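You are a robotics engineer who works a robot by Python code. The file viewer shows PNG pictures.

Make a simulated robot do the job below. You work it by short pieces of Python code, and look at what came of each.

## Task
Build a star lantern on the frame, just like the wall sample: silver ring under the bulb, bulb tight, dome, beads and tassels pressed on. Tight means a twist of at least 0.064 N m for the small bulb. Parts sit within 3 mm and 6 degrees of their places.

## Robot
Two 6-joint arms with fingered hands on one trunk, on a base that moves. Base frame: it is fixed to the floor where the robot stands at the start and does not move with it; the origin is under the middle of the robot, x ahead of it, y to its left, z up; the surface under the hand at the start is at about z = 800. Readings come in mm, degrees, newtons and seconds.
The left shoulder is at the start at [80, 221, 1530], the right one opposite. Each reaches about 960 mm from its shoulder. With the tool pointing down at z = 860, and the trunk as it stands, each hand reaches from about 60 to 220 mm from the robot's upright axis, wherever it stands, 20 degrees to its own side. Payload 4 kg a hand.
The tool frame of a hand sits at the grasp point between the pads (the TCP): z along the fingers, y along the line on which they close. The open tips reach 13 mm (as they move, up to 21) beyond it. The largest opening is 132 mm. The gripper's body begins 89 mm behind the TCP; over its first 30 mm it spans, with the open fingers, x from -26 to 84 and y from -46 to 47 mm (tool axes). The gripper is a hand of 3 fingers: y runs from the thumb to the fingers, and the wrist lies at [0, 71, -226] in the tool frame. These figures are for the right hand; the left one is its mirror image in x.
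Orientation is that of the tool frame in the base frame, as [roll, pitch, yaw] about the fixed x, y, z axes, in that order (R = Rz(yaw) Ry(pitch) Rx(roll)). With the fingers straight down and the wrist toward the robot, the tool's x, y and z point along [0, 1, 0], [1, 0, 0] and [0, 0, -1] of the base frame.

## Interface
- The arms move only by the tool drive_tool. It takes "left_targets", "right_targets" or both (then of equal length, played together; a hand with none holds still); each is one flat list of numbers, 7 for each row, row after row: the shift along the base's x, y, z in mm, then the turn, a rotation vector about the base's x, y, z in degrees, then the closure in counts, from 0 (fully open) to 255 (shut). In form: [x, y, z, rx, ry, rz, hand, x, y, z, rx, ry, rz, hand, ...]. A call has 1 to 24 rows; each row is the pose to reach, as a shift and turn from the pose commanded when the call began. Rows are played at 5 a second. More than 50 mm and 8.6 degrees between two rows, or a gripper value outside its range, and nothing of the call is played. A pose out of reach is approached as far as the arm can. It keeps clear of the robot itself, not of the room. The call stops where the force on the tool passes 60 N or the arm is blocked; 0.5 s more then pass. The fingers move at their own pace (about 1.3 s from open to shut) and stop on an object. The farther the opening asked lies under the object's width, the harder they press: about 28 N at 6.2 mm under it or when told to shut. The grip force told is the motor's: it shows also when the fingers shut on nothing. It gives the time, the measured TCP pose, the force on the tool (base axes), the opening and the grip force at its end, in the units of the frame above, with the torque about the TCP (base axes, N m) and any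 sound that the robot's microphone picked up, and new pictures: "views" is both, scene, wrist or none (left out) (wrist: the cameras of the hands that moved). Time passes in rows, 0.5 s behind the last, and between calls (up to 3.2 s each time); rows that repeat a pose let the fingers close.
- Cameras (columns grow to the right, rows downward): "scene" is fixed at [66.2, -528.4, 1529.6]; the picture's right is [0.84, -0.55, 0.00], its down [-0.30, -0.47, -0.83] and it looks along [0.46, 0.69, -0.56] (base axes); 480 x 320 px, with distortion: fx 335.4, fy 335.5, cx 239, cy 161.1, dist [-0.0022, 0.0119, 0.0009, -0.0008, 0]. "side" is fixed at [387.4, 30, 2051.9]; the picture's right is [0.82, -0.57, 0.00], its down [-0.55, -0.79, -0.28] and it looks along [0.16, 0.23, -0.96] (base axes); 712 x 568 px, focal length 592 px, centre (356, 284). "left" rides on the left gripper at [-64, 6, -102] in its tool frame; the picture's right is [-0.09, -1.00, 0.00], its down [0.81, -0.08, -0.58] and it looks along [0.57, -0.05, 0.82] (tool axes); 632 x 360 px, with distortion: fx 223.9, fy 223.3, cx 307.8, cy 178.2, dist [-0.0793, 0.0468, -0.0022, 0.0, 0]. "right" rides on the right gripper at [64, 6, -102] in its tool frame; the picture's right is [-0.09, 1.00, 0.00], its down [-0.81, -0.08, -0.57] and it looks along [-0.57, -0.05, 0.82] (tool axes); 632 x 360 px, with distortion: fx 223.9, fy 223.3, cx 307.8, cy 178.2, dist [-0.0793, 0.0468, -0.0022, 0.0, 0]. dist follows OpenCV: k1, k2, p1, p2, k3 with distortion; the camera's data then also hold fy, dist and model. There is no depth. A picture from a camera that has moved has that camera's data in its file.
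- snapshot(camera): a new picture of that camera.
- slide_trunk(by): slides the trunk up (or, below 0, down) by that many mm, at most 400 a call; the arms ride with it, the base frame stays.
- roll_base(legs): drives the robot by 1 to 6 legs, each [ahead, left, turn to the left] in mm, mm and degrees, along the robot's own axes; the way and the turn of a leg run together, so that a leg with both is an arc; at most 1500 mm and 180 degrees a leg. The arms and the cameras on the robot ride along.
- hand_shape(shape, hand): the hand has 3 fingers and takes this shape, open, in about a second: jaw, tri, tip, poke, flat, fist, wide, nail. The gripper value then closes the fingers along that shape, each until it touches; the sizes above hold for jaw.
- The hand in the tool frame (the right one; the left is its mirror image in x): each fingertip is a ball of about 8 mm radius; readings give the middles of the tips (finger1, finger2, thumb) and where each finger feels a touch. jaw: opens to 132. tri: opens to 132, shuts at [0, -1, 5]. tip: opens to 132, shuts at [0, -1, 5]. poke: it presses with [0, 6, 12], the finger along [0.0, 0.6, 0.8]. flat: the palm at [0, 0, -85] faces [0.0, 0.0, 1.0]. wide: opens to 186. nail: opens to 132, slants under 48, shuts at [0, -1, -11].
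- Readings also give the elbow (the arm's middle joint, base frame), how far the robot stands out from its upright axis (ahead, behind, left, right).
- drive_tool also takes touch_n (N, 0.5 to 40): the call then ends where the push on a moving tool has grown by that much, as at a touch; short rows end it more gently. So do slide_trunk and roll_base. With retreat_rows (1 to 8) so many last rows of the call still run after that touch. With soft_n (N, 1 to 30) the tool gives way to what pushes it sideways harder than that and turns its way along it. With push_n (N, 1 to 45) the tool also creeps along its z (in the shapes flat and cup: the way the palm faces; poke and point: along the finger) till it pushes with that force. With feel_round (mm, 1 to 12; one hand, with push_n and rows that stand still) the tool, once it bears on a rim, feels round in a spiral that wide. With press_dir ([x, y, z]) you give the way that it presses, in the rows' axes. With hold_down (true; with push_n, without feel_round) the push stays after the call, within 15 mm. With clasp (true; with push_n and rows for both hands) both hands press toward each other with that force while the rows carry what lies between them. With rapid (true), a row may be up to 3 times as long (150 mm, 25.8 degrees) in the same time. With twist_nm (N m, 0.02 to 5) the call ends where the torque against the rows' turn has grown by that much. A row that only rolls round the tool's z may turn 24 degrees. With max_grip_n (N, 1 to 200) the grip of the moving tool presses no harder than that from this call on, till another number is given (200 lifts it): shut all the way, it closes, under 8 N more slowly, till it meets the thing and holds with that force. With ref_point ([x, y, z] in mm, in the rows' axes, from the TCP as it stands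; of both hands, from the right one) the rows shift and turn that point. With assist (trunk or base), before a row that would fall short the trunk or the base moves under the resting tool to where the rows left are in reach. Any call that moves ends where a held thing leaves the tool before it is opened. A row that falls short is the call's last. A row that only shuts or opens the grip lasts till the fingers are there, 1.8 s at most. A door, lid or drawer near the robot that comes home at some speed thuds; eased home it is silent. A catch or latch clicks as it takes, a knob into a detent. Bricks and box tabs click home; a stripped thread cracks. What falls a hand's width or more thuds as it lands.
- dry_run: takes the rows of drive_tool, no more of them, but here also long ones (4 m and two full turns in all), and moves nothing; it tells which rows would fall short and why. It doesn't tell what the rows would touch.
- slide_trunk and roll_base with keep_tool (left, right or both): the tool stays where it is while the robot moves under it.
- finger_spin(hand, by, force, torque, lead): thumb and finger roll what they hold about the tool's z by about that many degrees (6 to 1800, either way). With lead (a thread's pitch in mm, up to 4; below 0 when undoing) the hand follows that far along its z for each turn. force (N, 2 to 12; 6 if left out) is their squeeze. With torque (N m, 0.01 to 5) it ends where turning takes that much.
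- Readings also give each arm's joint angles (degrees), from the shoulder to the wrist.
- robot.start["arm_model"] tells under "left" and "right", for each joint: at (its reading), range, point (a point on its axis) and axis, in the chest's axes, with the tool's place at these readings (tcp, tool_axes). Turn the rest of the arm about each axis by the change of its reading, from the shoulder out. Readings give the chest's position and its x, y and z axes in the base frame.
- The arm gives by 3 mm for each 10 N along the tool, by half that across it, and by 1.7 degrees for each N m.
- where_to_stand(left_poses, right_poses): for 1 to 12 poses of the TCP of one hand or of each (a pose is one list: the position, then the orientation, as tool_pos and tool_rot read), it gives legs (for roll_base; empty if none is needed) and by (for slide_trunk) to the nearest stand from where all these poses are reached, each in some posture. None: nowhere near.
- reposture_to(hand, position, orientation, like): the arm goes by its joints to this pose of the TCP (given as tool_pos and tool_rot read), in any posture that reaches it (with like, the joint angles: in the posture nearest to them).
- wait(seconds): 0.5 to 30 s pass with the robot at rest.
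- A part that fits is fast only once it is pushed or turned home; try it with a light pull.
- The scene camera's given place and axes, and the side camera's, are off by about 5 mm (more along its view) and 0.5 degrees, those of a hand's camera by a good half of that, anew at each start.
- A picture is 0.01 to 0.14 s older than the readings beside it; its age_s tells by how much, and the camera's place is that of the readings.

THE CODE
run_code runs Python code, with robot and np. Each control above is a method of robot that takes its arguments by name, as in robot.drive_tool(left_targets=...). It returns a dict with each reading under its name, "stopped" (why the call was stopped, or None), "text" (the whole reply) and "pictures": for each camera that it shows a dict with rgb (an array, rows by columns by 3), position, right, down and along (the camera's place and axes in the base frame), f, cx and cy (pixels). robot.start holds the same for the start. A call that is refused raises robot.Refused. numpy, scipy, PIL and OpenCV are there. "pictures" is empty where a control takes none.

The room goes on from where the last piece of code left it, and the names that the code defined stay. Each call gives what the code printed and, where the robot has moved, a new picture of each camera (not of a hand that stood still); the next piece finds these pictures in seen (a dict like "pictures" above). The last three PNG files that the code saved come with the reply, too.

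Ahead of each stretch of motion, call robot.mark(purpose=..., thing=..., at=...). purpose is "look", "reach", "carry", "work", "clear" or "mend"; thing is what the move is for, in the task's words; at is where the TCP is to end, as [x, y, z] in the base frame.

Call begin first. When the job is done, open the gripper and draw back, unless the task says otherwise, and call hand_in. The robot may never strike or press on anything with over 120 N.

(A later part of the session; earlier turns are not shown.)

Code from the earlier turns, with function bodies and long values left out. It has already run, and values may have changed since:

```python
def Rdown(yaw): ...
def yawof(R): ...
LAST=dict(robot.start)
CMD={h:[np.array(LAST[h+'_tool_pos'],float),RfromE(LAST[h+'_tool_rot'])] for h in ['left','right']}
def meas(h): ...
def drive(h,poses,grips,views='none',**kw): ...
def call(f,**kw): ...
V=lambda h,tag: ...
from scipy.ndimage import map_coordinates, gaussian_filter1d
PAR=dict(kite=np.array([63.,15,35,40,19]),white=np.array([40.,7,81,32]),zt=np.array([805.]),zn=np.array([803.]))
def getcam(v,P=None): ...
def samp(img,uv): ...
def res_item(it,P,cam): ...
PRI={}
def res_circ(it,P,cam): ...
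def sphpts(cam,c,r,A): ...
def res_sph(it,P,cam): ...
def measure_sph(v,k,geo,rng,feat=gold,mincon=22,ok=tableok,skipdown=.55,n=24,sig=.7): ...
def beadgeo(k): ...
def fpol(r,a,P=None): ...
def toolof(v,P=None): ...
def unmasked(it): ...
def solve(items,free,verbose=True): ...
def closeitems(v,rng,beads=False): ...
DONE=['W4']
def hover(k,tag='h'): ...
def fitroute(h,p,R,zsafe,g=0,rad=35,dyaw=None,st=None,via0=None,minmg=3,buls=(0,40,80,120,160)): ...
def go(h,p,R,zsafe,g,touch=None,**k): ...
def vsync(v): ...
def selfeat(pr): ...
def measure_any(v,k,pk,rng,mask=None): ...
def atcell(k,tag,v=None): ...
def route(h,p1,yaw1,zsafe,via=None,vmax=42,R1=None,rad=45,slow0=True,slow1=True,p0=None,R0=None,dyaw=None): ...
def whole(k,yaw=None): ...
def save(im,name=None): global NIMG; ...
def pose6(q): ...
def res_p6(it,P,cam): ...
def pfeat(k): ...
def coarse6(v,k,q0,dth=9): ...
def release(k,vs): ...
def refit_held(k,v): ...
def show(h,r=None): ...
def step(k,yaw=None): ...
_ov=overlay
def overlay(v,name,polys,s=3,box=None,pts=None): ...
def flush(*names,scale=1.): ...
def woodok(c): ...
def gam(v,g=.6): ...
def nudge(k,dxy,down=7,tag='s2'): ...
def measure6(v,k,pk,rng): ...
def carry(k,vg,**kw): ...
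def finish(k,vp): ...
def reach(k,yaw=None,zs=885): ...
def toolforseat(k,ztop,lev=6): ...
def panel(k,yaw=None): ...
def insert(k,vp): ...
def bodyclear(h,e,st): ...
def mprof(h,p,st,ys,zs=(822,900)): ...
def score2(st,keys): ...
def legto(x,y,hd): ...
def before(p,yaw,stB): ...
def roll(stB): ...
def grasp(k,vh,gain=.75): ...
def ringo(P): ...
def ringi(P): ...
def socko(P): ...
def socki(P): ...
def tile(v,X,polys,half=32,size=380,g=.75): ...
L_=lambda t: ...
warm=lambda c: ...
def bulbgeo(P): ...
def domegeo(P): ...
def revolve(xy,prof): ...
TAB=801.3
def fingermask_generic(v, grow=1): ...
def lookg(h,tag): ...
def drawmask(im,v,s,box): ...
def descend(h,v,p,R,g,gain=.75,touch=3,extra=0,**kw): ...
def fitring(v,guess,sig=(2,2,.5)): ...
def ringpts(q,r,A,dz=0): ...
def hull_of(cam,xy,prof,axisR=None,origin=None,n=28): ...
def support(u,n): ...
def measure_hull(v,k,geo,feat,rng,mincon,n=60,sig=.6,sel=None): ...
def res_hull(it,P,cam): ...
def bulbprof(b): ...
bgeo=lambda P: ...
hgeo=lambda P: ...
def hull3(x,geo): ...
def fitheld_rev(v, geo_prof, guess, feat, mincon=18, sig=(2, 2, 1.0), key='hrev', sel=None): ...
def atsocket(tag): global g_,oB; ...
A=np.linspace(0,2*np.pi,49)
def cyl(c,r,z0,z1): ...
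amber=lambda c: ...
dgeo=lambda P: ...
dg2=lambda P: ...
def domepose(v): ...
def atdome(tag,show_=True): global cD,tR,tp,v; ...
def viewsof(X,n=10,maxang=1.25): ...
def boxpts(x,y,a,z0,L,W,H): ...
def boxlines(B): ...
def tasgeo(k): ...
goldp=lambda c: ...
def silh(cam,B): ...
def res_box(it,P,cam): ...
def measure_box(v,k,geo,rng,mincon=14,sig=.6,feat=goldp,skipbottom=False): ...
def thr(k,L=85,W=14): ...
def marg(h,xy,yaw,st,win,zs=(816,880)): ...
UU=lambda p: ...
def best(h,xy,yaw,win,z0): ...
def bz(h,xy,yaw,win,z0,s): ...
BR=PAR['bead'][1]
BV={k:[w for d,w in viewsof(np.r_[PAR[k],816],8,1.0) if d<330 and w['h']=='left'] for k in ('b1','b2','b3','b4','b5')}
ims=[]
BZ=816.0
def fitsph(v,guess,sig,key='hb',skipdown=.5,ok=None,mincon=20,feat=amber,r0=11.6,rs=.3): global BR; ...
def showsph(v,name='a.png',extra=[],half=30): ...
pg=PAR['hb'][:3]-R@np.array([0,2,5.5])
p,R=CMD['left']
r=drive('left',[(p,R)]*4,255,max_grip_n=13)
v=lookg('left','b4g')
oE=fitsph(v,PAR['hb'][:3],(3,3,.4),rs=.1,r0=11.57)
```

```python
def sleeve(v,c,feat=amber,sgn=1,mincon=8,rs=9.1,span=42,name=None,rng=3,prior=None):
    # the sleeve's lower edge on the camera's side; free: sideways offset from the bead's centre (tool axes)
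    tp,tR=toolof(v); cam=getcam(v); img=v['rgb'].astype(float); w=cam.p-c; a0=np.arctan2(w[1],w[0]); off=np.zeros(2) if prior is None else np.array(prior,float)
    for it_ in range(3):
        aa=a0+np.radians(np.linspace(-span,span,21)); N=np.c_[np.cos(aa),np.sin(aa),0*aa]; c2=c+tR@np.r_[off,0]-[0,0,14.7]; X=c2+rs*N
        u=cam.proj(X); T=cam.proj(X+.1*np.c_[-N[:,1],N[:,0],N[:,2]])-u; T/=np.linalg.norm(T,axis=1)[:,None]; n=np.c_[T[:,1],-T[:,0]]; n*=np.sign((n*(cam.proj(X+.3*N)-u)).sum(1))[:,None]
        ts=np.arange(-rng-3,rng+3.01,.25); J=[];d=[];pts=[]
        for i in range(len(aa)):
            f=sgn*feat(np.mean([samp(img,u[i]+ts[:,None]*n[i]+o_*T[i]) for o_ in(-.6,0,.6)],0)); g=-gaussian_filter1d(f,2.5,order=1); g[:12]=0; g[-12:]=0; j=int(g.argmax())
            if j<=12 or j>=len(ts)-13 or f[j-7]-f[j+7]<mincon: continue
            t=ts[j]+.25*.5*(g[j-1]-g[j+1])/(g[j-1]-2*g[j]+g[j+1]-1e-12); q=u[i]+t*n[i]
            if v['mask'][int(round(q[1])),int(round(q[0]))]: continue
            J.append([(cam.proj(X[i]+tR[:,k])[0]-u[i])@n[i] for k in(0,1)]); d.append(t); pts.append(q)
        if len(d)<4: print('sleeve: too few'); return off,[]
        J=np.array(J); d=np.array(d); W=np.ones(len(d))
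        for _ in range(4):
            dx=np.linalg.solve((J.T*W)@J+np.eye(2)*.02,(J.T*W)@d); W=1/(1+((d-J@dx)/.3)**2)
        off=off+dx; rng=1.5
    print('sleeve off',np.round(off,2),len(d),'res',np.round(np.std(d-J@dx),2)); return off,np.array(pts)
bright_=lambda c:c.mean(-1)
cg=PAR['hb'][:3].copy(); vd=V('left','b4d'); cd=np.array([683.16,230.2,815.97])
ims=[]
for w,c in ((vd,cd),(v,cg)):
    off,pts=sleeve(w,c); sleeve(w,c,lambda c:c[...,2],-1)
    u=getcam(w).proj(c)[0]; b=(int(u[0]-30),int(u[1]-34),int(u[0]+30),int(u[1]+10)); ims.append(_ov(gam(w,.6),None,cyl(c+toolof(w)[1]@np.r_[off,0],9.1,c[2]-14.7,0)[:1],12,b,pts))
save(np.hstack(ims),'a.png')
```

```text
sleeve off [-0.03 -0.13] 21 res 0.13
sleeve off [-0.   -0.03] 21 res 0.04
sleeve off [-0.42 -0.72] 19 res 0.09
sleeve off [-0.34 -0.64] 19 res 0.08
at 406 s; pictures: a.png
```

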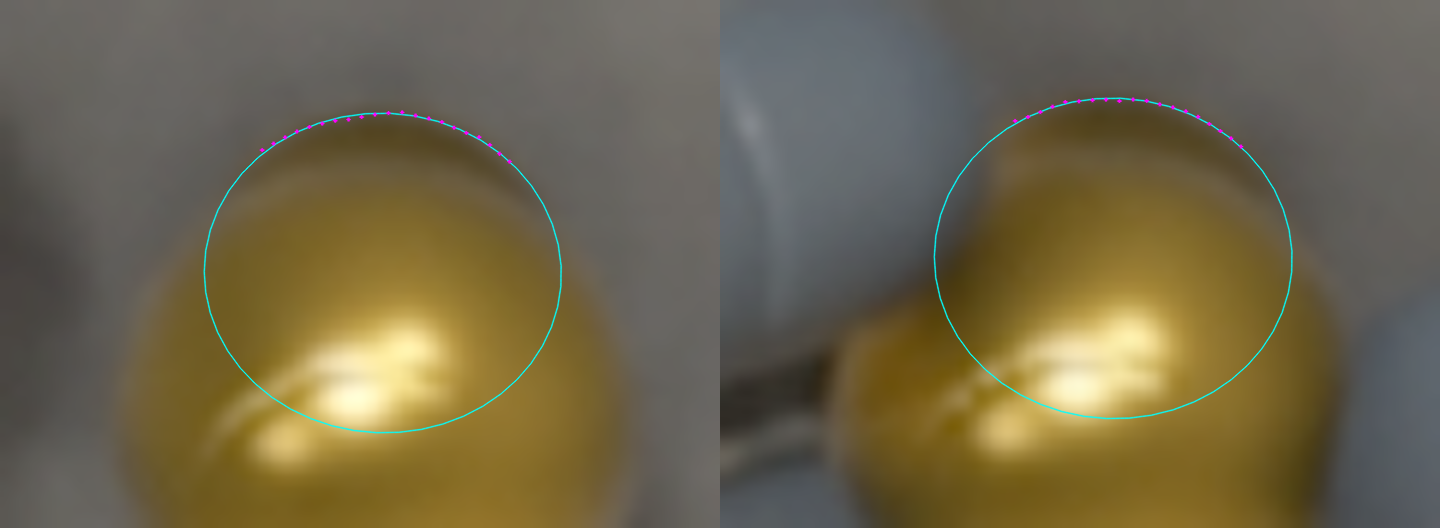

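```python
def PIN(a): return np.array(fpol(161.8,a)[:2])
def localise(v,verbose=False):
    for rng in (5,3,2):
        it=closeitems(v,rng); it=[i for i in it if i['k']!='disc']; solve(it,['e_'+v['h']+v['tag']],verbose and rng==2)
    return it
def atpin(h,tag,a,refit=True):
    global v,oE,offE
    v=lookg(h,tag); it=localise(v); tp,tR=toolof(v)
    if refit:
        oE=fitsph(v,tp+tR@oE,(.6,.6,.3),rs=.05,r0=11.6); o2,pts=sleeve(v,PAR['hb'][:3],bright_,-1,6,prior=offE,rng=2)
        if len(pts): offE=o2
    else: PAR['hb'][:3]=tp+tR@oE
    s=PAR['hb'][:3]+tR@np.r_[offE,0]-[0,0,14.7]; v['err']=s-np.r_[PIN(a),811.4]; print('sleeve - lug',np.round(v['err'],2),'tool',np.round(tp,1),'n',sum(len(i['uv']) for i in it))
    polys=cyl(PIN(a),13.8,811.4,811.4)[:1]+cyl(PIN(a),3.8,811.4,819.5)+cyl(s,9.1,s[2],s[2])[:1]+[sphpts(getcam(v),PAR['hb'][:3],11.6,A)[0]]
    X=np.r_[PIN(a),(811+s[2]+14)/2]; save(np.hstack([tile(v,X,[],half=32,size=600),tile(v,X,polys,half=32,size=600)]),'a.png'); return v
offE=np.array([-.35,-.6]); DONE.append('b4'); vsync(v)
R=Rdown(-40); ph=np.r_[PIN(72),825.5]-R@(oE+np.r_[offE,14.7])
robot.mark(purpose='carry',thing='bead',at=[ph[0],ph[1],831])
r=go('left',ph,R,866,255,rad=20)
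v=atpin('left','b4p',72)
```

```text
route rows 6 margin 33.3 rapid False bulge 0
t 407.5 stop: - | left [659.5, 145.5, 845.7] [179.8, 0.2, -39.8] m-c [-1.9 -0.3  0.7] F [0.9, 0.7, -0.3] T [0.0, 0.0, 0.04] w 17.6 gf 13.4
    {'left_touch': [[-7.9, 11.2, 4.2], [6.7, 10.1, 5.1], [-0.7, -10.6, 3.2]]}
bead [659.64 142.55 841.33  11.61] in tool [0.41 1.65 4.81] 14 res 0.48
sleeve off [-0.41 -0.62] 19 res 0.17
sleeve - lug [-1.26 -1.79 15.23] tool [660.4 144.1 846.1] n 40
at 407 s; pictures: scene, left, side, a.png
```

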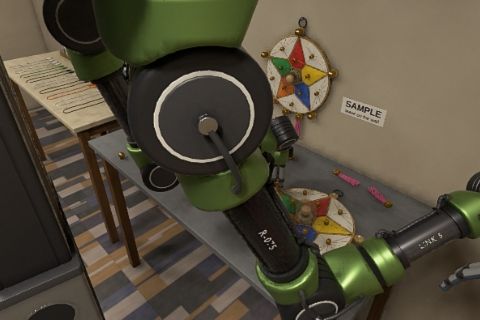

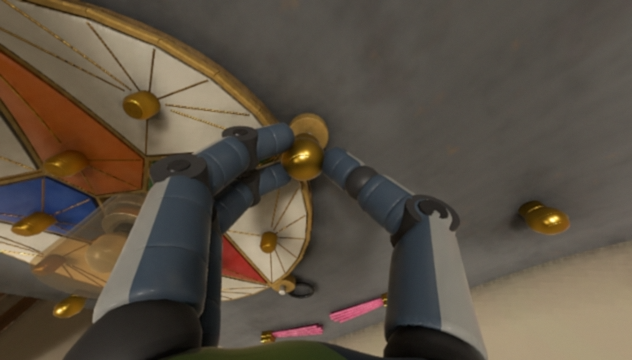

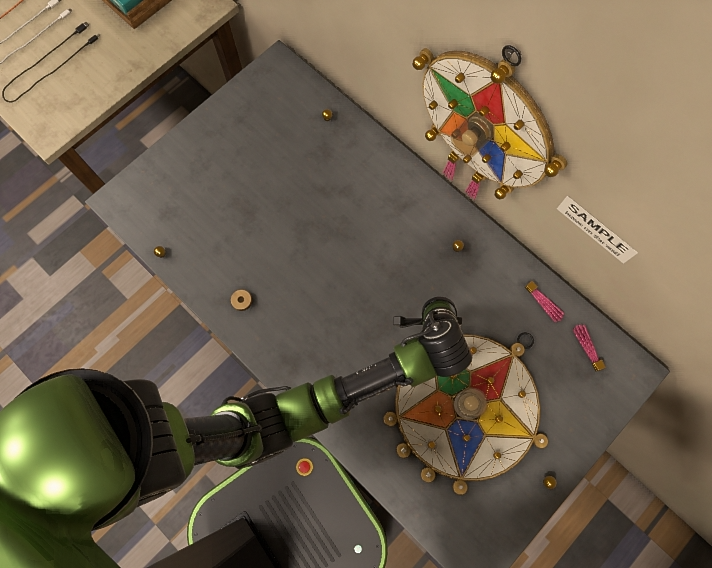

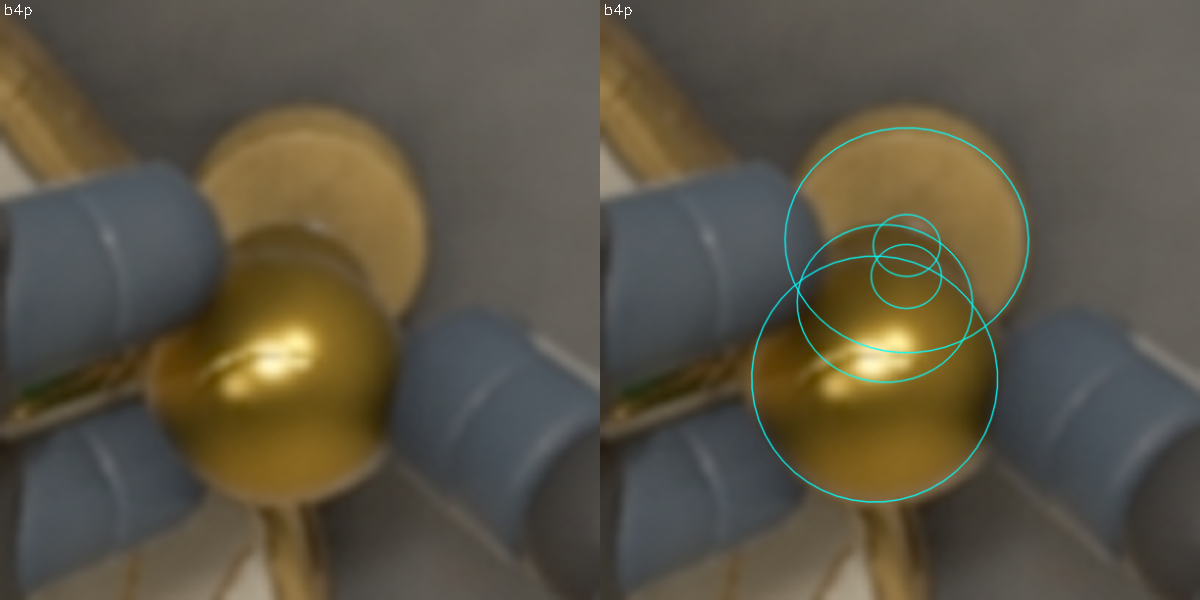

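```python
def measure_arc(v,k,geo,feat,rng,mincon,span,near=True,n=25,sig=.4,a_lo=None):
    cam=getcam(v); c,r=geo(PAR); w=cam.p-c; a0=np.arctan2(w[1],w[0]); aa=a0+np.radians(np.linspace(-span,span,n))
    if a_lo: aa=aa[np.abs(np.degrees(aa-a0))>=a_lo]
    N=np.c_[np.cos(aa),np.sin(aa),0*aa]; X=c+r*N; img=v['rgb'].astype(float); u=cam.proj(X)
    T=cam.proj(X+.1*np.c_[-N[:,1],N[:,0],N[:,2]])-u; T/=np.linalg.norm(T,axis=1)[:,None]; nn=np.c_[T[:,1],-T[:,0]]; nn*=np.sign((nn*(cam.proj(X+.3*N)-u)).sum(1))[:,None]
    ts=np.arange(-rng-3,rng+3.01,.25); out=[]
    for i in range(len(aa)):
        if not(8<u[i,0]<624 and 8<u[i,1]<352): continue
        f=feat(np.mean([samp(img,u[i]+ts[:,None]*nn[i]+o_*T[i]) for o_ in(-.6,0,.6)],0)); g=-gaussian_filter1d(f,2.2,order=1); g[:12]=0; g[-12:]=0; j=int(g.argmax())
        if j<=12 or j>=len(ts)-13 or f[j-6]-f[j+6]<mincon: continue
        t=ts[j]+.25*.5*(g[j-1]-g[j+1])/(g[j-1]-2*g[j]+g[j+1]-1e-12); out.append((aa[i],*(u[i]+t*nn[i]),*nn[i]))
    if len(out)<5: return None
    o=np.array(out); return unmasked(dict(v=v,type='circ',k=k,fn=res_circ,geo=geo,A=o[:,0],uv=o[:,1:3],n=o[:,3:5],sig=sig))
PAR['lug2']=np.array([13.8,801.3,13.8]); PRI['lug2']=(PAR['lug2'].copy(),np.array([.5,2,.5]))
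def lugitems(v,a,rng,sig=.4):
    top=lambda P:(np.r_[PIN(a),811.4],P['lug2'][0]); bot=lambda P:(np.r_[PIN(a),P['lug2'][1]],P['lug2'][2])
    return [i for i in (measure_arc(v,'lugt',top,bright_,min(rng,1.5),6,100,n=41,sig=sig),measure_arc(v,'lugb',bot,amber,rng,15,55,sig=sig*1.3)) if i]
its=[]
for a in (0,72,144,-144,-72,168,-168):
    for d,w in viewsof(np.r_[PIN(a),811],6,.9):
        if d<230 and w['h']=='left' and w['tag']!='b4p':
            i_=lugitems(w,a,1.5); its+=i_
            if i_: print(a,w['tag'],round(d),[(i['k'],len(i['uv']),round(float(np.median(res_circ(i,PAR,getcam(w)))*i['sig']),2)) for i in i_])
solve(its,['lug2'])
print([(i['k'],len(i['uv']),np.round(res_circ(i,PAR,getcam(v))*i['sig'],1)) for i in lugitems(v,72,2)])
```

```text
0 W5s 202 [('lugt', 26, -0.16), ('lugb', 7, 0.98)]
0 W5r 202 [('lugt', 35, -0.15), ('lugb', 10, 1.16)]
0 redp 203 [('lugt', 23, 0.39)]
72 W2s 160 [('lugt', 33, -0.16), ('lugb', 11, 1.21)]
72 W2r 161 [('lugt', 31, -0.24), ('lugb', 15, 1.12)]
72 W2p 171 [('lugt', 33, -0.2), ('lugb', 17, 1.16)]
144 W2r 170 [('lugt', 41, 0.1), ('lugb', 13, 0.91)]
144 W2s 170 [('lugt', 41, 0.06), ('lugb', 16, 0.99)]
144 oranges 180 [('lugt', 33, 0.12), ('lugb', 5, 0.98)]
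144 oranger 180 [('lugt', 32, 0.34)]
144 W2p 181 [('lugt', 41, 0.11), ('lugb', 16, 0.9)]
144 orangep 184 [('lugt', 23, 0.22), ('lugb', 7, 1.1)]
-144 W4s 176 [('lugt', 10, 0.13)]
-144 W4r 177 [('lugt', 9, -0.17)]
-144 bluer 205 [('lugt', 22, 0.56)]
-144 blues 206 [('lugt', 20, 0.68)]
-72 W4s 177 [('lugt', 15, 0.3)]
-72 W4r 179 [('lugt', 17, 0.33)]
-72 W3s 203 [('lugt', 25, 0.41)]
-72 W3s 204 [('lugt', 14, -0.21)]
-72 W3r 204 [('lugt', 26, 0.22), ('lugb', 6, 1.14)]
-72 yellows 206 [('lugt', 21, -0.2)]
168 W1s 130 [('lugt', 39, 0.14), ('lugb', 20, 0.68)]
168 W1r 130 [('lugt', 35, 0.18), ('lugb', 19, 0.68)]
168 W1p 144 [('lugt', 38, 0.18), ('lugb', 12, 0.78)]
168 bluep 211 [('lugt', 36, 0.18)]
168 W2r 217 [('lugt', 22, -0.06), ('lugb', 8, 1.22)]
168 W2s 217 [('lugt', 31, -0.13), ('lugb', 15, 1.24)]
-168 W1s 156 [('lugt', 20, -0.23), ('lugb', 15, 1.03)]
-168 W1p 168 [('lugt', 18, -0.33), ('lugb', 12, 0.95)]
lug2 [ 13.75 802.25  13.55] +- [0.01 0.1  0.04]
rms 0.89 n 1037
[('lugt', 31, array([ 0.4,  0.5,  0.6,  0.7,  0.6,  0.5,  0.5,  0.3,  0.3,  0.4,  0.5,  0.4,  0.8,  0.5,  0.2,  0.3,  0.6,  0.5,  0.7,  0.7,  0.3,  0.4,  0.6,  0.4,  0.4,  0.5,  0.4,  0.2,  0.2, -0. , -0.1])), ('lugb', 25, array([0.9, 0.9, 0.9, 0.9, 0.9, 0.9, 0.8, 0.9, 0.8, 0.8, 0.9, 0.8, 0.8, 0.7, 0.8, 0.7, 0.7, 0.6, 0.6, 0.5, 0.5, 0.4, 0.4, 0.3, 0.4]))]
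at 407 s; pictures: none, as the robot has not moved
```

```python
PAR['lug2']=np.array([13.75,801.3,13.8])
def lugitems(v,a,rng,sig=.4):
    top=lambda P:(np.r_[PIN(a),811.4],P['lug2'][0]); bot=lambda P:(np.r_[PIN(a),P['lug2'][1]],P['lug2'][2])
    t=measure_arc(v,'lugt',top,bright_,min(rng,1.5),6,100,n=41,sig=sig); b=measure_arc(v,'lugb',bot,amber,rng,15,55,sig=sig*2)
    if b: b['uv']=b['uv']+.65*b['n']
    return [i for i in (t,b) if i]
def localise(v,a=None,verbose=False):
    for rng in (5,3,2,2):
        it=closeitems(v,rng); it=[i for i in it if i['k']!='disc']
        if a is not None and rng<4: it+=lugitems(v,a,rng)
        solve(it,['e_'+v['h']+v['tag']],False)
    if verbose: print(np.round(PAR['e_'+v['h']+v['tag']],2),[(i['k'],len(i['uv']),round(float(np.std(res_item(i,PAR,getcam(v)))),2)) for i in it])
    return it
def atpin(h,tag,a,refit=True,new=True):
    global v,oE,offE
    if new: v=lookg(h,tag)
    it=localise(v,a,True); tp,tR=toolof(v)
    if refit:
        fitsph(v,tp+tR@oE,(.6,.6,.3),rs=.05,r0=11.6); o2,pts=sleeve(v,PAR['hb'][:3],bright_,-1,6,prior=offE,rng=2)
        oE=tR.T@(PAR['hb'][:3]-tp)
        if len(pts): offE=o2
    else: PAR['hb'][:3]=tp+tR@oE
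    s=PAR['hb'][:3]+tR@np.r_[offE,0]-[0,0,14.7]; v['err']=s-np.r_[PIN(a),811.4]; print('sleeve - lug',np.round(v['err'],2),'tool',np.round(tp,1))
    polys=cyl(PIN(a),13.8,811.4,811.4)[:1]+cyl(PIN(a),3.8,811.4,819.5)+cyl(s,9.1,s[2],s[2])[:1]+[sphpts(getcam(v),PAR['hb'][:3],11.6,A)[0]]
    X=np.r_[PIN(a),(811+s[2]+14)/2]; save(np.hstack([tile(v,X,[],half=32,size=600),tile(v,X,polys,half=32,size=600)]),'a.png'); return v
v=atpin('left','b4p',72,refit=False,new=False)
def trim(h,v,dz,gain=.8,touch=3,g=255):
    vsync(v); p,R=CMD[h]; d=np.r_[-gain*v['err'][:2],0]
    return drive(h,[(p+d*a_+[0,0,dz*b_],R) for a_,b_ in((.8,.35),(1,.75),(1,1))],g,touch_n=touch)
r=trim('left',v,-(v['err'][2]-10.3))
v=atpin('left','b4s',72)
```

```text
[ 0.28 -0.71  0.27  0.01  0.01  0.03] [('rib', 20, 0.48), ('lug', 10, 0.24), ('lug', 5, 0.2), ('lugt', 31, 0.45), ('lugb', 25, 0.1)]
sleeve - lug [-1.51 -1.36 15.5 ] tool [660.2 144.5 846.4]
t 408.6 stop: - | left [663.7, 147.5, 840.8] [179.8, 0.2, -39.8] m-c [ 2.3  1.9 -0.4] F [0.2, -0.4, -0.2] T [0.0, 0.01, -0.05] w 18.0 gf 12.8
    {'left_touch': [[-7.9, 9.8, 5.1], [6.7, 10.8, 5.1], [-0.5, -10.4, 3.1]]}
[-0.85 -0.52  0.27  0.02  0.09  0.01] [('rib', 17, 0.48), ('lug', 10, 0.35), ('lugt', 27, 0.75), ('lugb', 24, 0.16)]
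bead [661.37 145.02 836.06  11.61] in tool [0.38 1.45 4.75] 14 res 0.39
sleeve off [-0.35 -0.56] 19 res 0.1
sleeve - lug [0.48 0.6  9.96] tool [662.  146.4 840.8]
at 409 s; pictures: scene, left, side, a.png
```

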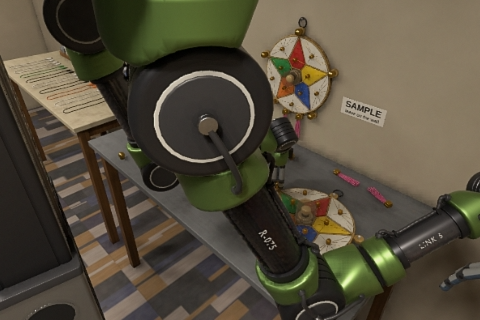

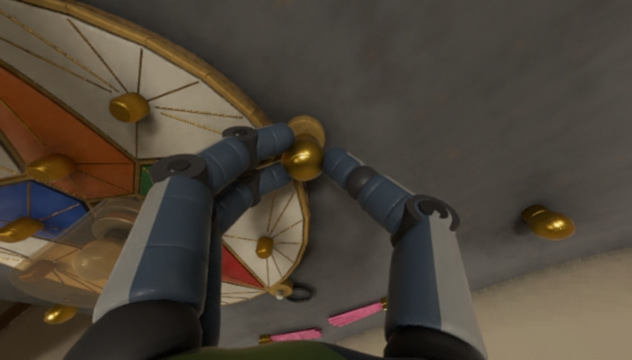

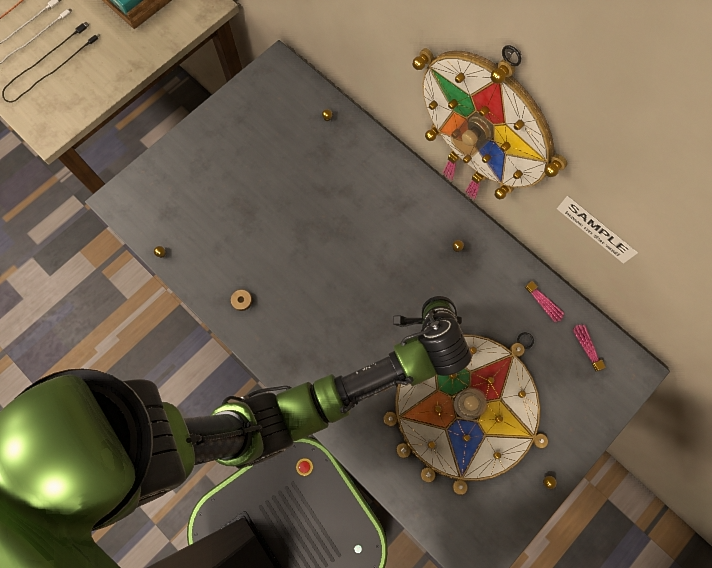

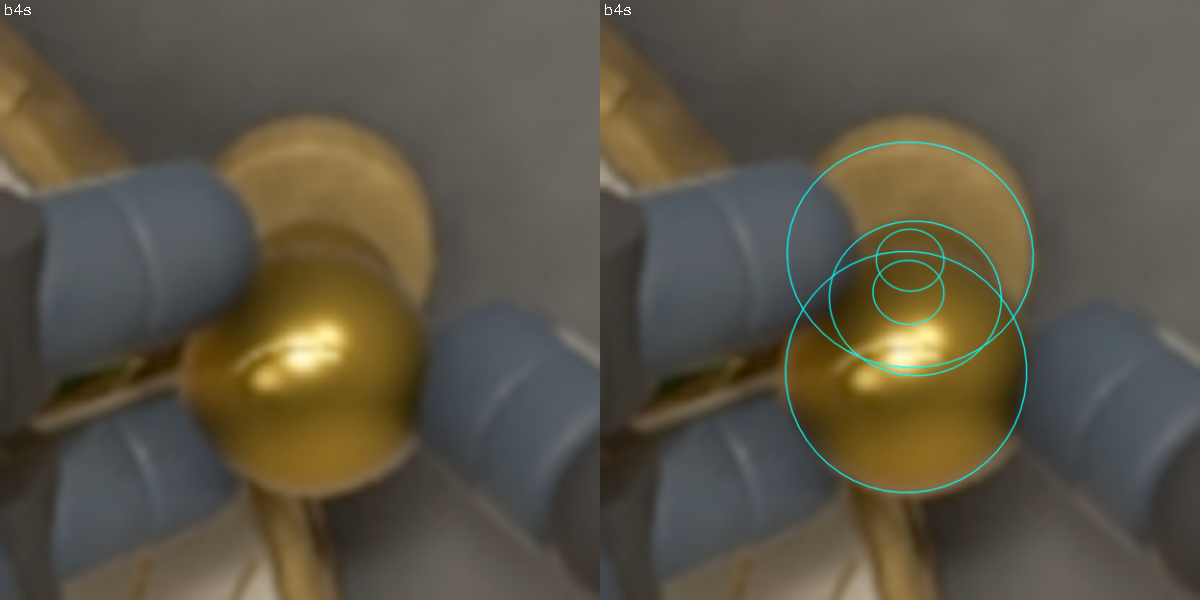

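```python
def seat(h,v,gain=.8,touch=4,extra=2.,g=255):
    vsync(v); p,R=CMD[h]; d=np.r_[-gain*v['err'][:2],0]; n=int(np.ceil((v['err'][2]+extra)/1.2))
    return drive(h,[(p+d-[0,0,z],R) for z in np.linspace(.4,v['err'][2]+extra,n+1)],g,touch_n=touch)
robot.mark(purpose='work',thing='bead',at=[661.6,146,831])
r=seat('left',v)
v=atpin('left','b4t',72)
```

```text
t 411.1 stop: stopped in row 10 (left hand): the force on the tool changed by as muc | left [661.5, 145.9, 832.5] [179.8, 0.2, -39.8] m-c [0. 0. 0.] F [0.3, -1.0, 0.8] T [-0.02, 0.06, 0.0] w 18.4 gf 13.3
    {'left_touch': [[-7.1, 9.5, 4.1], [6.8, 9.9, 4.8], [-0.6, -10.6, 2.9]]}
[ 0.24 -0.44  0.41  0.06  0.06 -0.  ] [('rib', 17, 0.37), ('lug', 10, 0.32), ('lugt', 24, 1.0), ('lugb', 22, 0.17)]
bead [661.99 144.55 828.47  11.6 ] in tool [0.64 1.12 4.72] 12 res 0.56
sleeve off [-0.55 -0.07] 16 res 0.09
sleeve - lug [ 0.63 -0.13  2.37] tool [662.2 145.8 833.2]
at 411 s; pictures: scene, left, side, a.png
```

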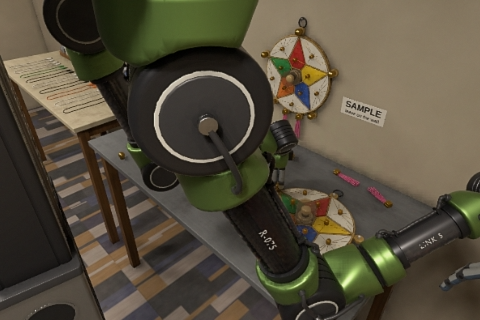

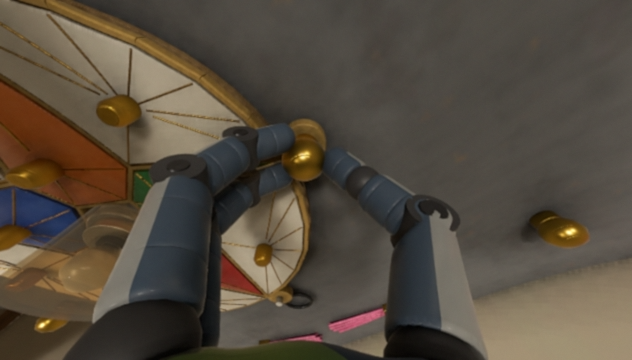

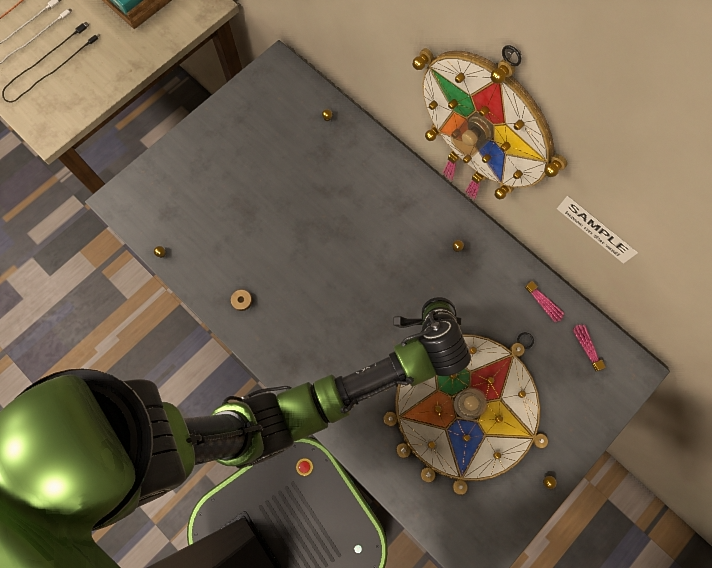

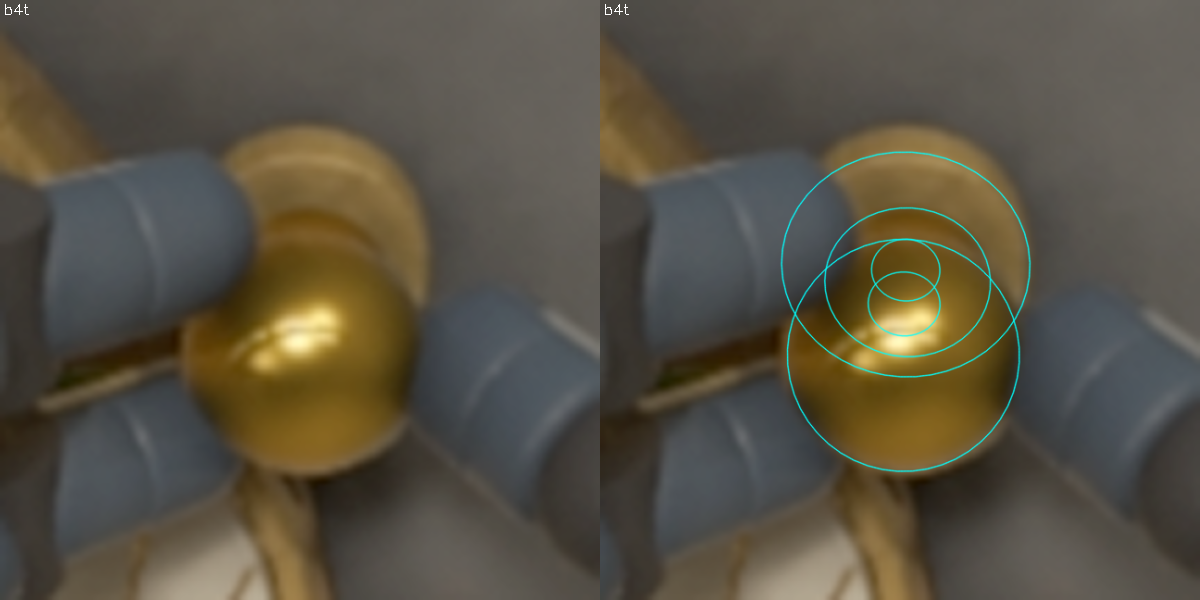

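```python
p,R=CMD['left']
r=drive('left',[(p,R)]*7,255,push_n=10)
v=atpin('left','b4u',72)
```

```text
t 412.7 stop: - | left [662.4, 145.7, 829.3] [179.9, 0.1, -39.9] m-c [0. 0. 0.] F [-2.54, -0.41, 7.78] T [-0.01, 0.06, -0.02] w 19.7 gf 12.8
    {'left_touch': [[-8.0, 10.6, 3.8], [6.7, 10.5, 3.9], [-0.3, -11.0, 2.2]], 'heard': 'snap'}
[ 0.25 -0.05  0.63  0.05  0.04 -0.  ] [('rib', 17, 0.39), ('lug', 10, 0.35), ('lugt', 21, 0.67), ('lugb', 22, 0.19)]
bead [662.4  144.06 826.    11.6 ] in tool [1.11 1.23 4.66] 12 res 0.53
sleeve off [-0.67 -0.07] 19 res 0.07
sleeve - lug [ 0.95 -0.54 -0.1 ] tool [662.4 145.7 830.7]
at 413 s; pictures: scene, side, a.png
```

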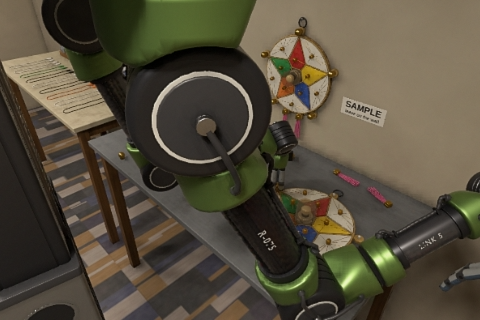

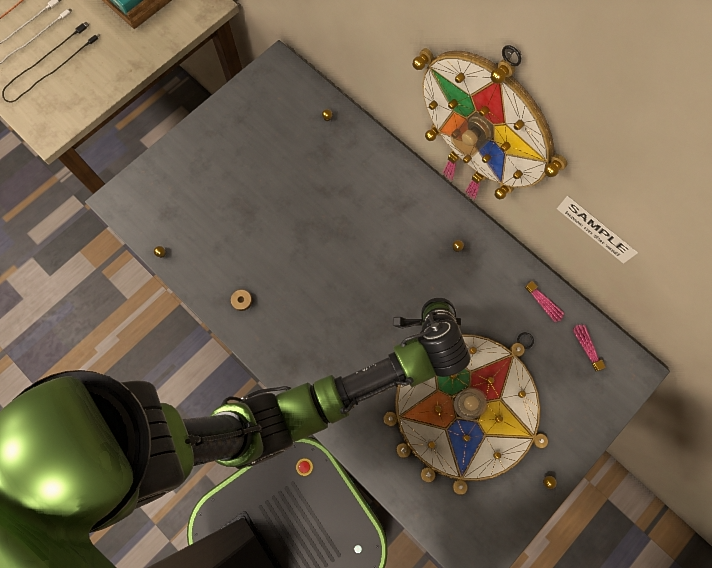

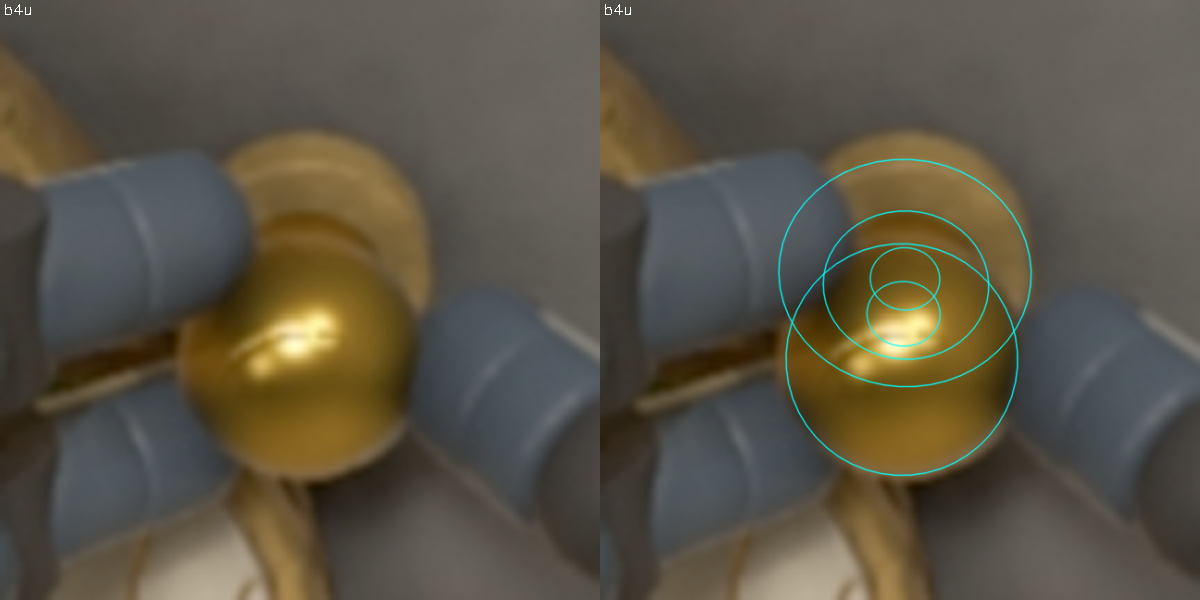

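```python
def pull(h,f=2.,g=255):
    fz=(LAST.get(h+'_mean force') or LAST[h+'_wrist_force'])[2]; fz=.5*(fz+LAST[h+'_wrist_force'][2]); p,R=CMD[h]; z0=p[2]; z1=max(0,.4*fz)
    zs=list(np.linspace(0,z1,3)[1:])+list(z1+np.arange(1,9)*.55)
    r=drive(h,[(p+[0,0,z],R) for z in zs],g,touch_n=max(fz,0)+f); r=call('wait',seconds=.5)
    print('pull: force',r[h+'_mean force'],'rose',round(r[h+'_tool_pos'][2]-z0,1)); return r[h+'_mean force'][2], r[h+'_tool_pos'][2]-z0
print(LAST['left_wrist_force'],LAST['left_mean force'])
pull('left')
v=atpin('left','b4v',72)
```

```text
[-2.8, -0.5, 8.6] [-2.54, -0.41, 7.78]
t 414.9 stop: - | left [662.2, 145.6, 832.9] [179.7, 0.2, -39.8] m-c [-0.2 -0.1 -4.1] F [-1.0, -2.0, -3.7] T [0.01, 0.02, 0.01] w 17.8 gf 12.5
    {'left_touch': [[-8.5, 11.4, 4.9], [6.6, 10.7, 4.4], [-0.8, -10.9, 2.0]]}
pull: force [-0.41, -2.55, -3.21] rose 3.6
[ 0.14 -0.2   0.23  0.07  0.06 -0.04] [('rib', 21, 0.41), ('lug', 10, 0.25), ('lugt', 23, 1.04), ('lugb', 21, 0.16)]
bead [661.24 144.07 827.99  11.6 ] in tool [0.53 1.86 4.76] 15 res 0.58
sleeve off [-0.54 -0.53] 19 res 0.11
sleeve - lug [ 0.18 -0.25  1.89] tool [662.  145.8 832.7]
at 415 s; pictures: scene, side, a.png
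```

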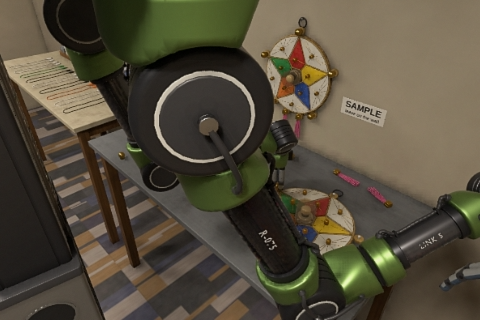

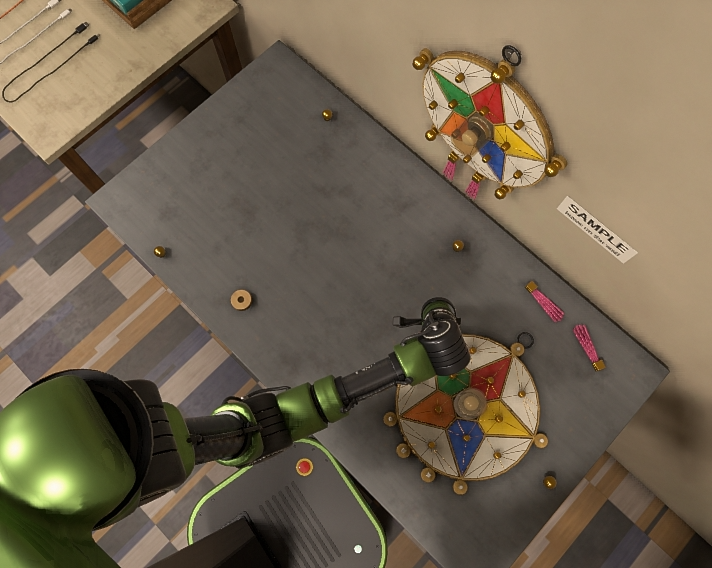

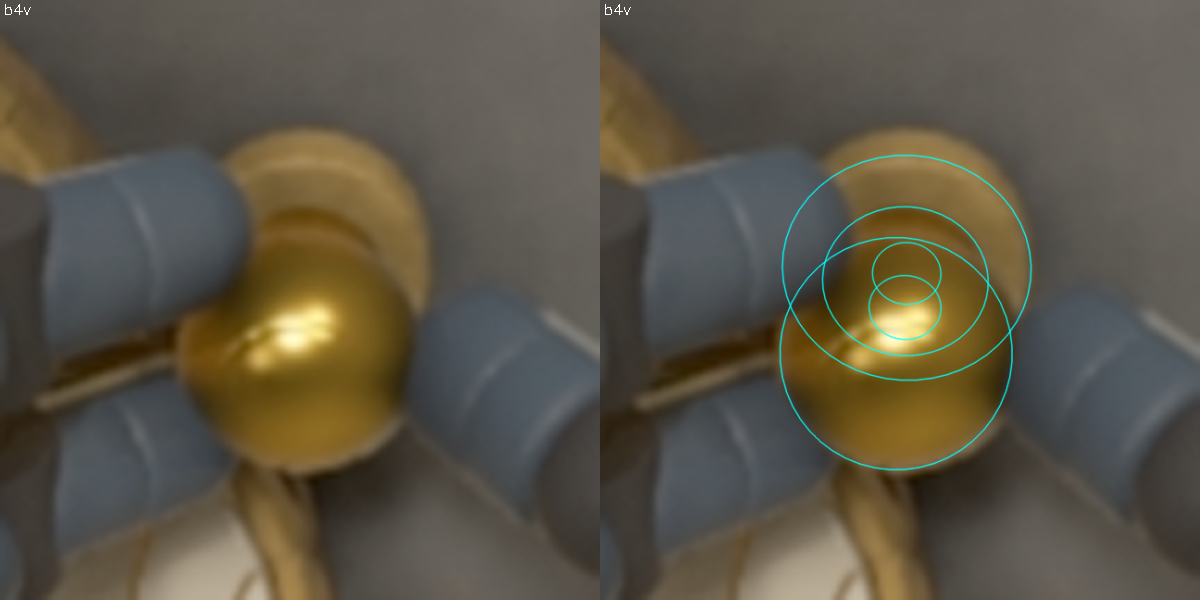

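```python
def pull(h,f=2.,g=255):
    fz=.5*((LAST.get(h+'_mean force') or LAST[h+'_wrist_force'])[2]+LAST[h+'_wrist_force'][2]); p,R=CMD[h]; z0=p[2]; z1=max(0,.55*fz)
    zs=[z1*.5,z1]+list(z1+np.arange(1,5)*.6)+[z1+2.4]*2
    r=drive(h,[(p+[0,0,z],R) for z in zs],g)
    print('pull: force',r[h+'_mean force'],'rose',round(r[h+'_tool_pos'][2]-z0,1)); return r[h+'_mean force'][2]
def release(h,thing,tag,a,g=178,up=26):
    global v
    p,R=CMD[h]; pm=meas(h)[0]; p=np.r_[p[:2],p[2]-1.2]
    robot.mark(purpose='clear',thing=thing,at=[float(x) for x in p+[0,0,up]])
    r=drive(h,[(p,R),(p+[0,0,1],R),(p+[0,0,10],R),(p+[0,0,up],R)],[g,g,g,g-8])
    v=lookg(h,tag); localise(v,a); return v
def seated(v,a):
    c0=np.r_[PIN(a),826.1]; fitsph(v,c0,(.25,.25,3),rs=.05,r0=11.6); print('bead - place',np.round(PAR['hb'][:3]-c0,2))
    polys=cyl(PIN(a),13.8,811.4,811.4)[:1]+cyl(PIN(a),9.1,811.4,0)[:1]+[sphpts(getcam(v),c0,11.6,A)[0]]
    save(np.hstack([tile(v,c0-[0,0,5],[],half=28,size=500),tile(v,c0-[0,0,5],polys,half=28,size=500)]),'b.png')
def tobead(h,k,yaw,zsafe,**kw):
    global v
    robot.mark(purpose='reach',thing='bead',at=[float(PAR[k][0]),float(PAR[k][1]),821.5])
    R=Rdown(yaw); r=go(h,np.r_[PAR[k],850]-R@[0,1.6,0],R,zsafe,160,**kw)
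    v=lookg(h,k+'h'); o=fitsph(v,np.r_[PAR[k],BZ],(4,4,.3)); showsph(v); return v
v=release('left','bead','b4r',72); seated(v,72)
v=tobead('left','b3',-45,872,rad=20)
```

```text
t 416.8 stop: - | left [662.6, 146.3, 858.6] [179.9, 0.1, -39.8] m-c [ 0.2  0.6 -3.2] F [-0.3, 0.5, 0.0] T [0.01, 0.0, 0.03] w 42.5 gf 0.1
bead [661.19 145.14 827.88  11.58] in tool [-1.76  1.29 30.82] 30 res 0.27
bead - place [0.2  0.06 1.78]
route rows 9 margin 31.7 rapid False bulge 0
t 419.1 stop: - | left [837.6, 275.2, 847.4] [180.0, -0.3, -44.9] m-c [-1.   1.1 -2.6] F [-0.1, 0.3, -1.1] T [-0.01, -0.02, 0.0] w 49.1 gf 0.1
bead [837.87 271.57 816.01  11.62] in tool [ 2.54  2.68 31.75] 32 res 0.14
at 419 s; pictures: scene, left, side, b.png, a.png
```

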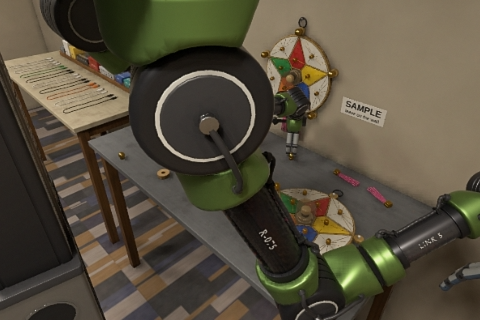

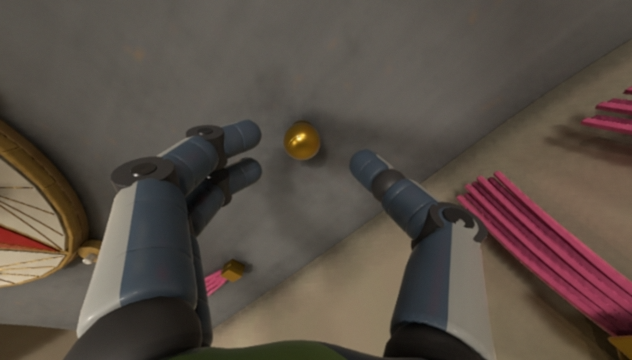

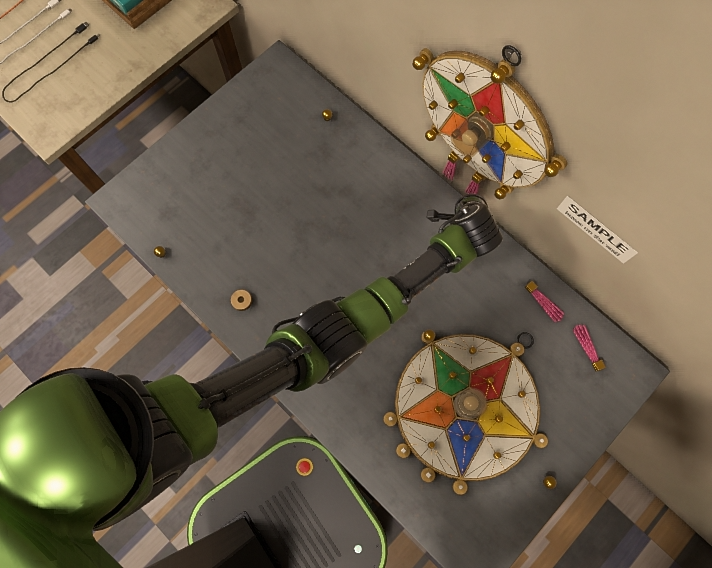

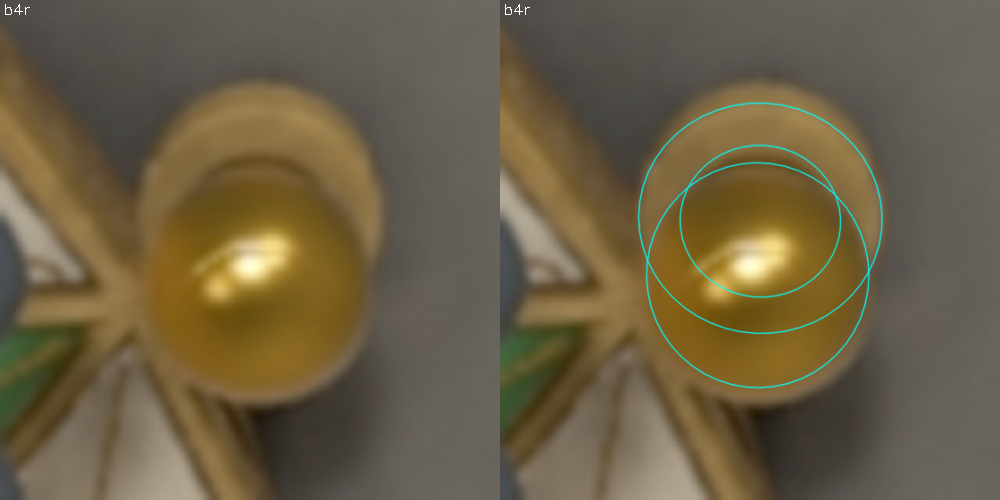

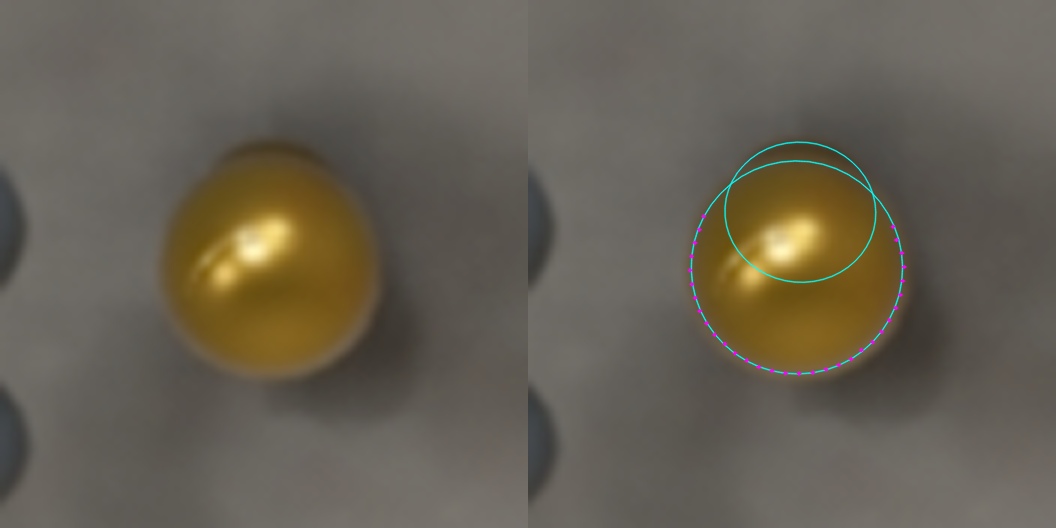

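```python
def grabbead(h,k,zt=5.6,yt=1.6):
    global v,oE,offE
    R=Rdown(yawof(toolof(v)[1])); pg=PAR['hb'][:3]-R@np.array([0,yt,zt])
    r=descend(h,v,pg+[0,0,.8],R,[165,170,175,175],gain=.8,touch=3)
    if r['stopped']: raise RuntimeError('touched')
    v=lookg(h,k+'d'); o=fitsph(v,PAR['hb'][:3],(3,3,.6),rs=.1); sleeve(v,PAR['hb'][:3])
    p,R=CMD[h]; e=o-[0,yt,zt]; e[2]=0 if -.6<e[2]<1 else e[2]
    if np.abs(e[:2]).max()>4: raise RuntimeError('off')
    if np.hypot(*e[:2])<.9: e[:2]=0
    p=p+.75*(R@e)
    r=drive(h,[(p,R)]*(5 if e.any() else 4),([185] if e.any() else [])+[255]*4,max_grip_n=13)
    v=lookg(h,k+'g'); oE=fitsph(v,PAR['hb'][:3],(3,3,.4),rs=.1,r0=11.57); offE,_=sleeve(v,PAR['hb'][:3]); showsph(v,'b.png'); print(r[h+'_fingertips'])
    DONE.append(k)
def carrybead(h,k,a,yaw,zsafe,**kw):
    global v
    vsync(v); R=Rdown(yaw); ph=np.r_[PIN(a),826.]-R@(oE+np.r_[offE,14.7])
    robot.mark(purpose='carry',thing='bead',at=[float(ph[0]),float(ph[1]),831.5])
    r=go(h,ph,R,zsafe,255,**kw); return atpin(h,k+'p',a)
grabbead('left','b3')
```

```text
t 420.8 stop: - | left [841.0, 273.3, 819.8] [179.7, 0.3, -44.9] m-c [ 2.2  0.1 -2.6] F [0.4, 0.2, -0.6] T [0.02, 0.02, 0.01] w 41.6 gf 0.1
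bead [837.12 272.36 816.06  11.62] in tool [-2.34  2.97  4.92] 32 res 0.19
sleeve off [-0.03  0.06] 21 res 0.17
t 422.9 stop: - | left [838.6, 272.3, 823.0] [179.7, 0.3, -44.9] m-c [ 1.8 -1.4  0.1] F [-0.08, -0.04, -0.08] T [-0.01, 0.0, -0.01] w 16.2 gf 13.3
    {'left_touch': [[-7.8, 12.4, 4.3], [8.2, 10.4, 5.1], [0.2, -8.8, 3.9]]}
bead [836.89 270.41 816.13  11.6 ] in tool [-0.08  2.81  6.5 ] 11 res 0.22
sleeve off [-0.52 -0.44] 21 res 0.11
[[-12.4, 16.9, 4.6], [11.9, 14.5, 5.6], [0.1, -14.9, 3.2]]
at 423 s; pictures: scene, left, side, b.png
```

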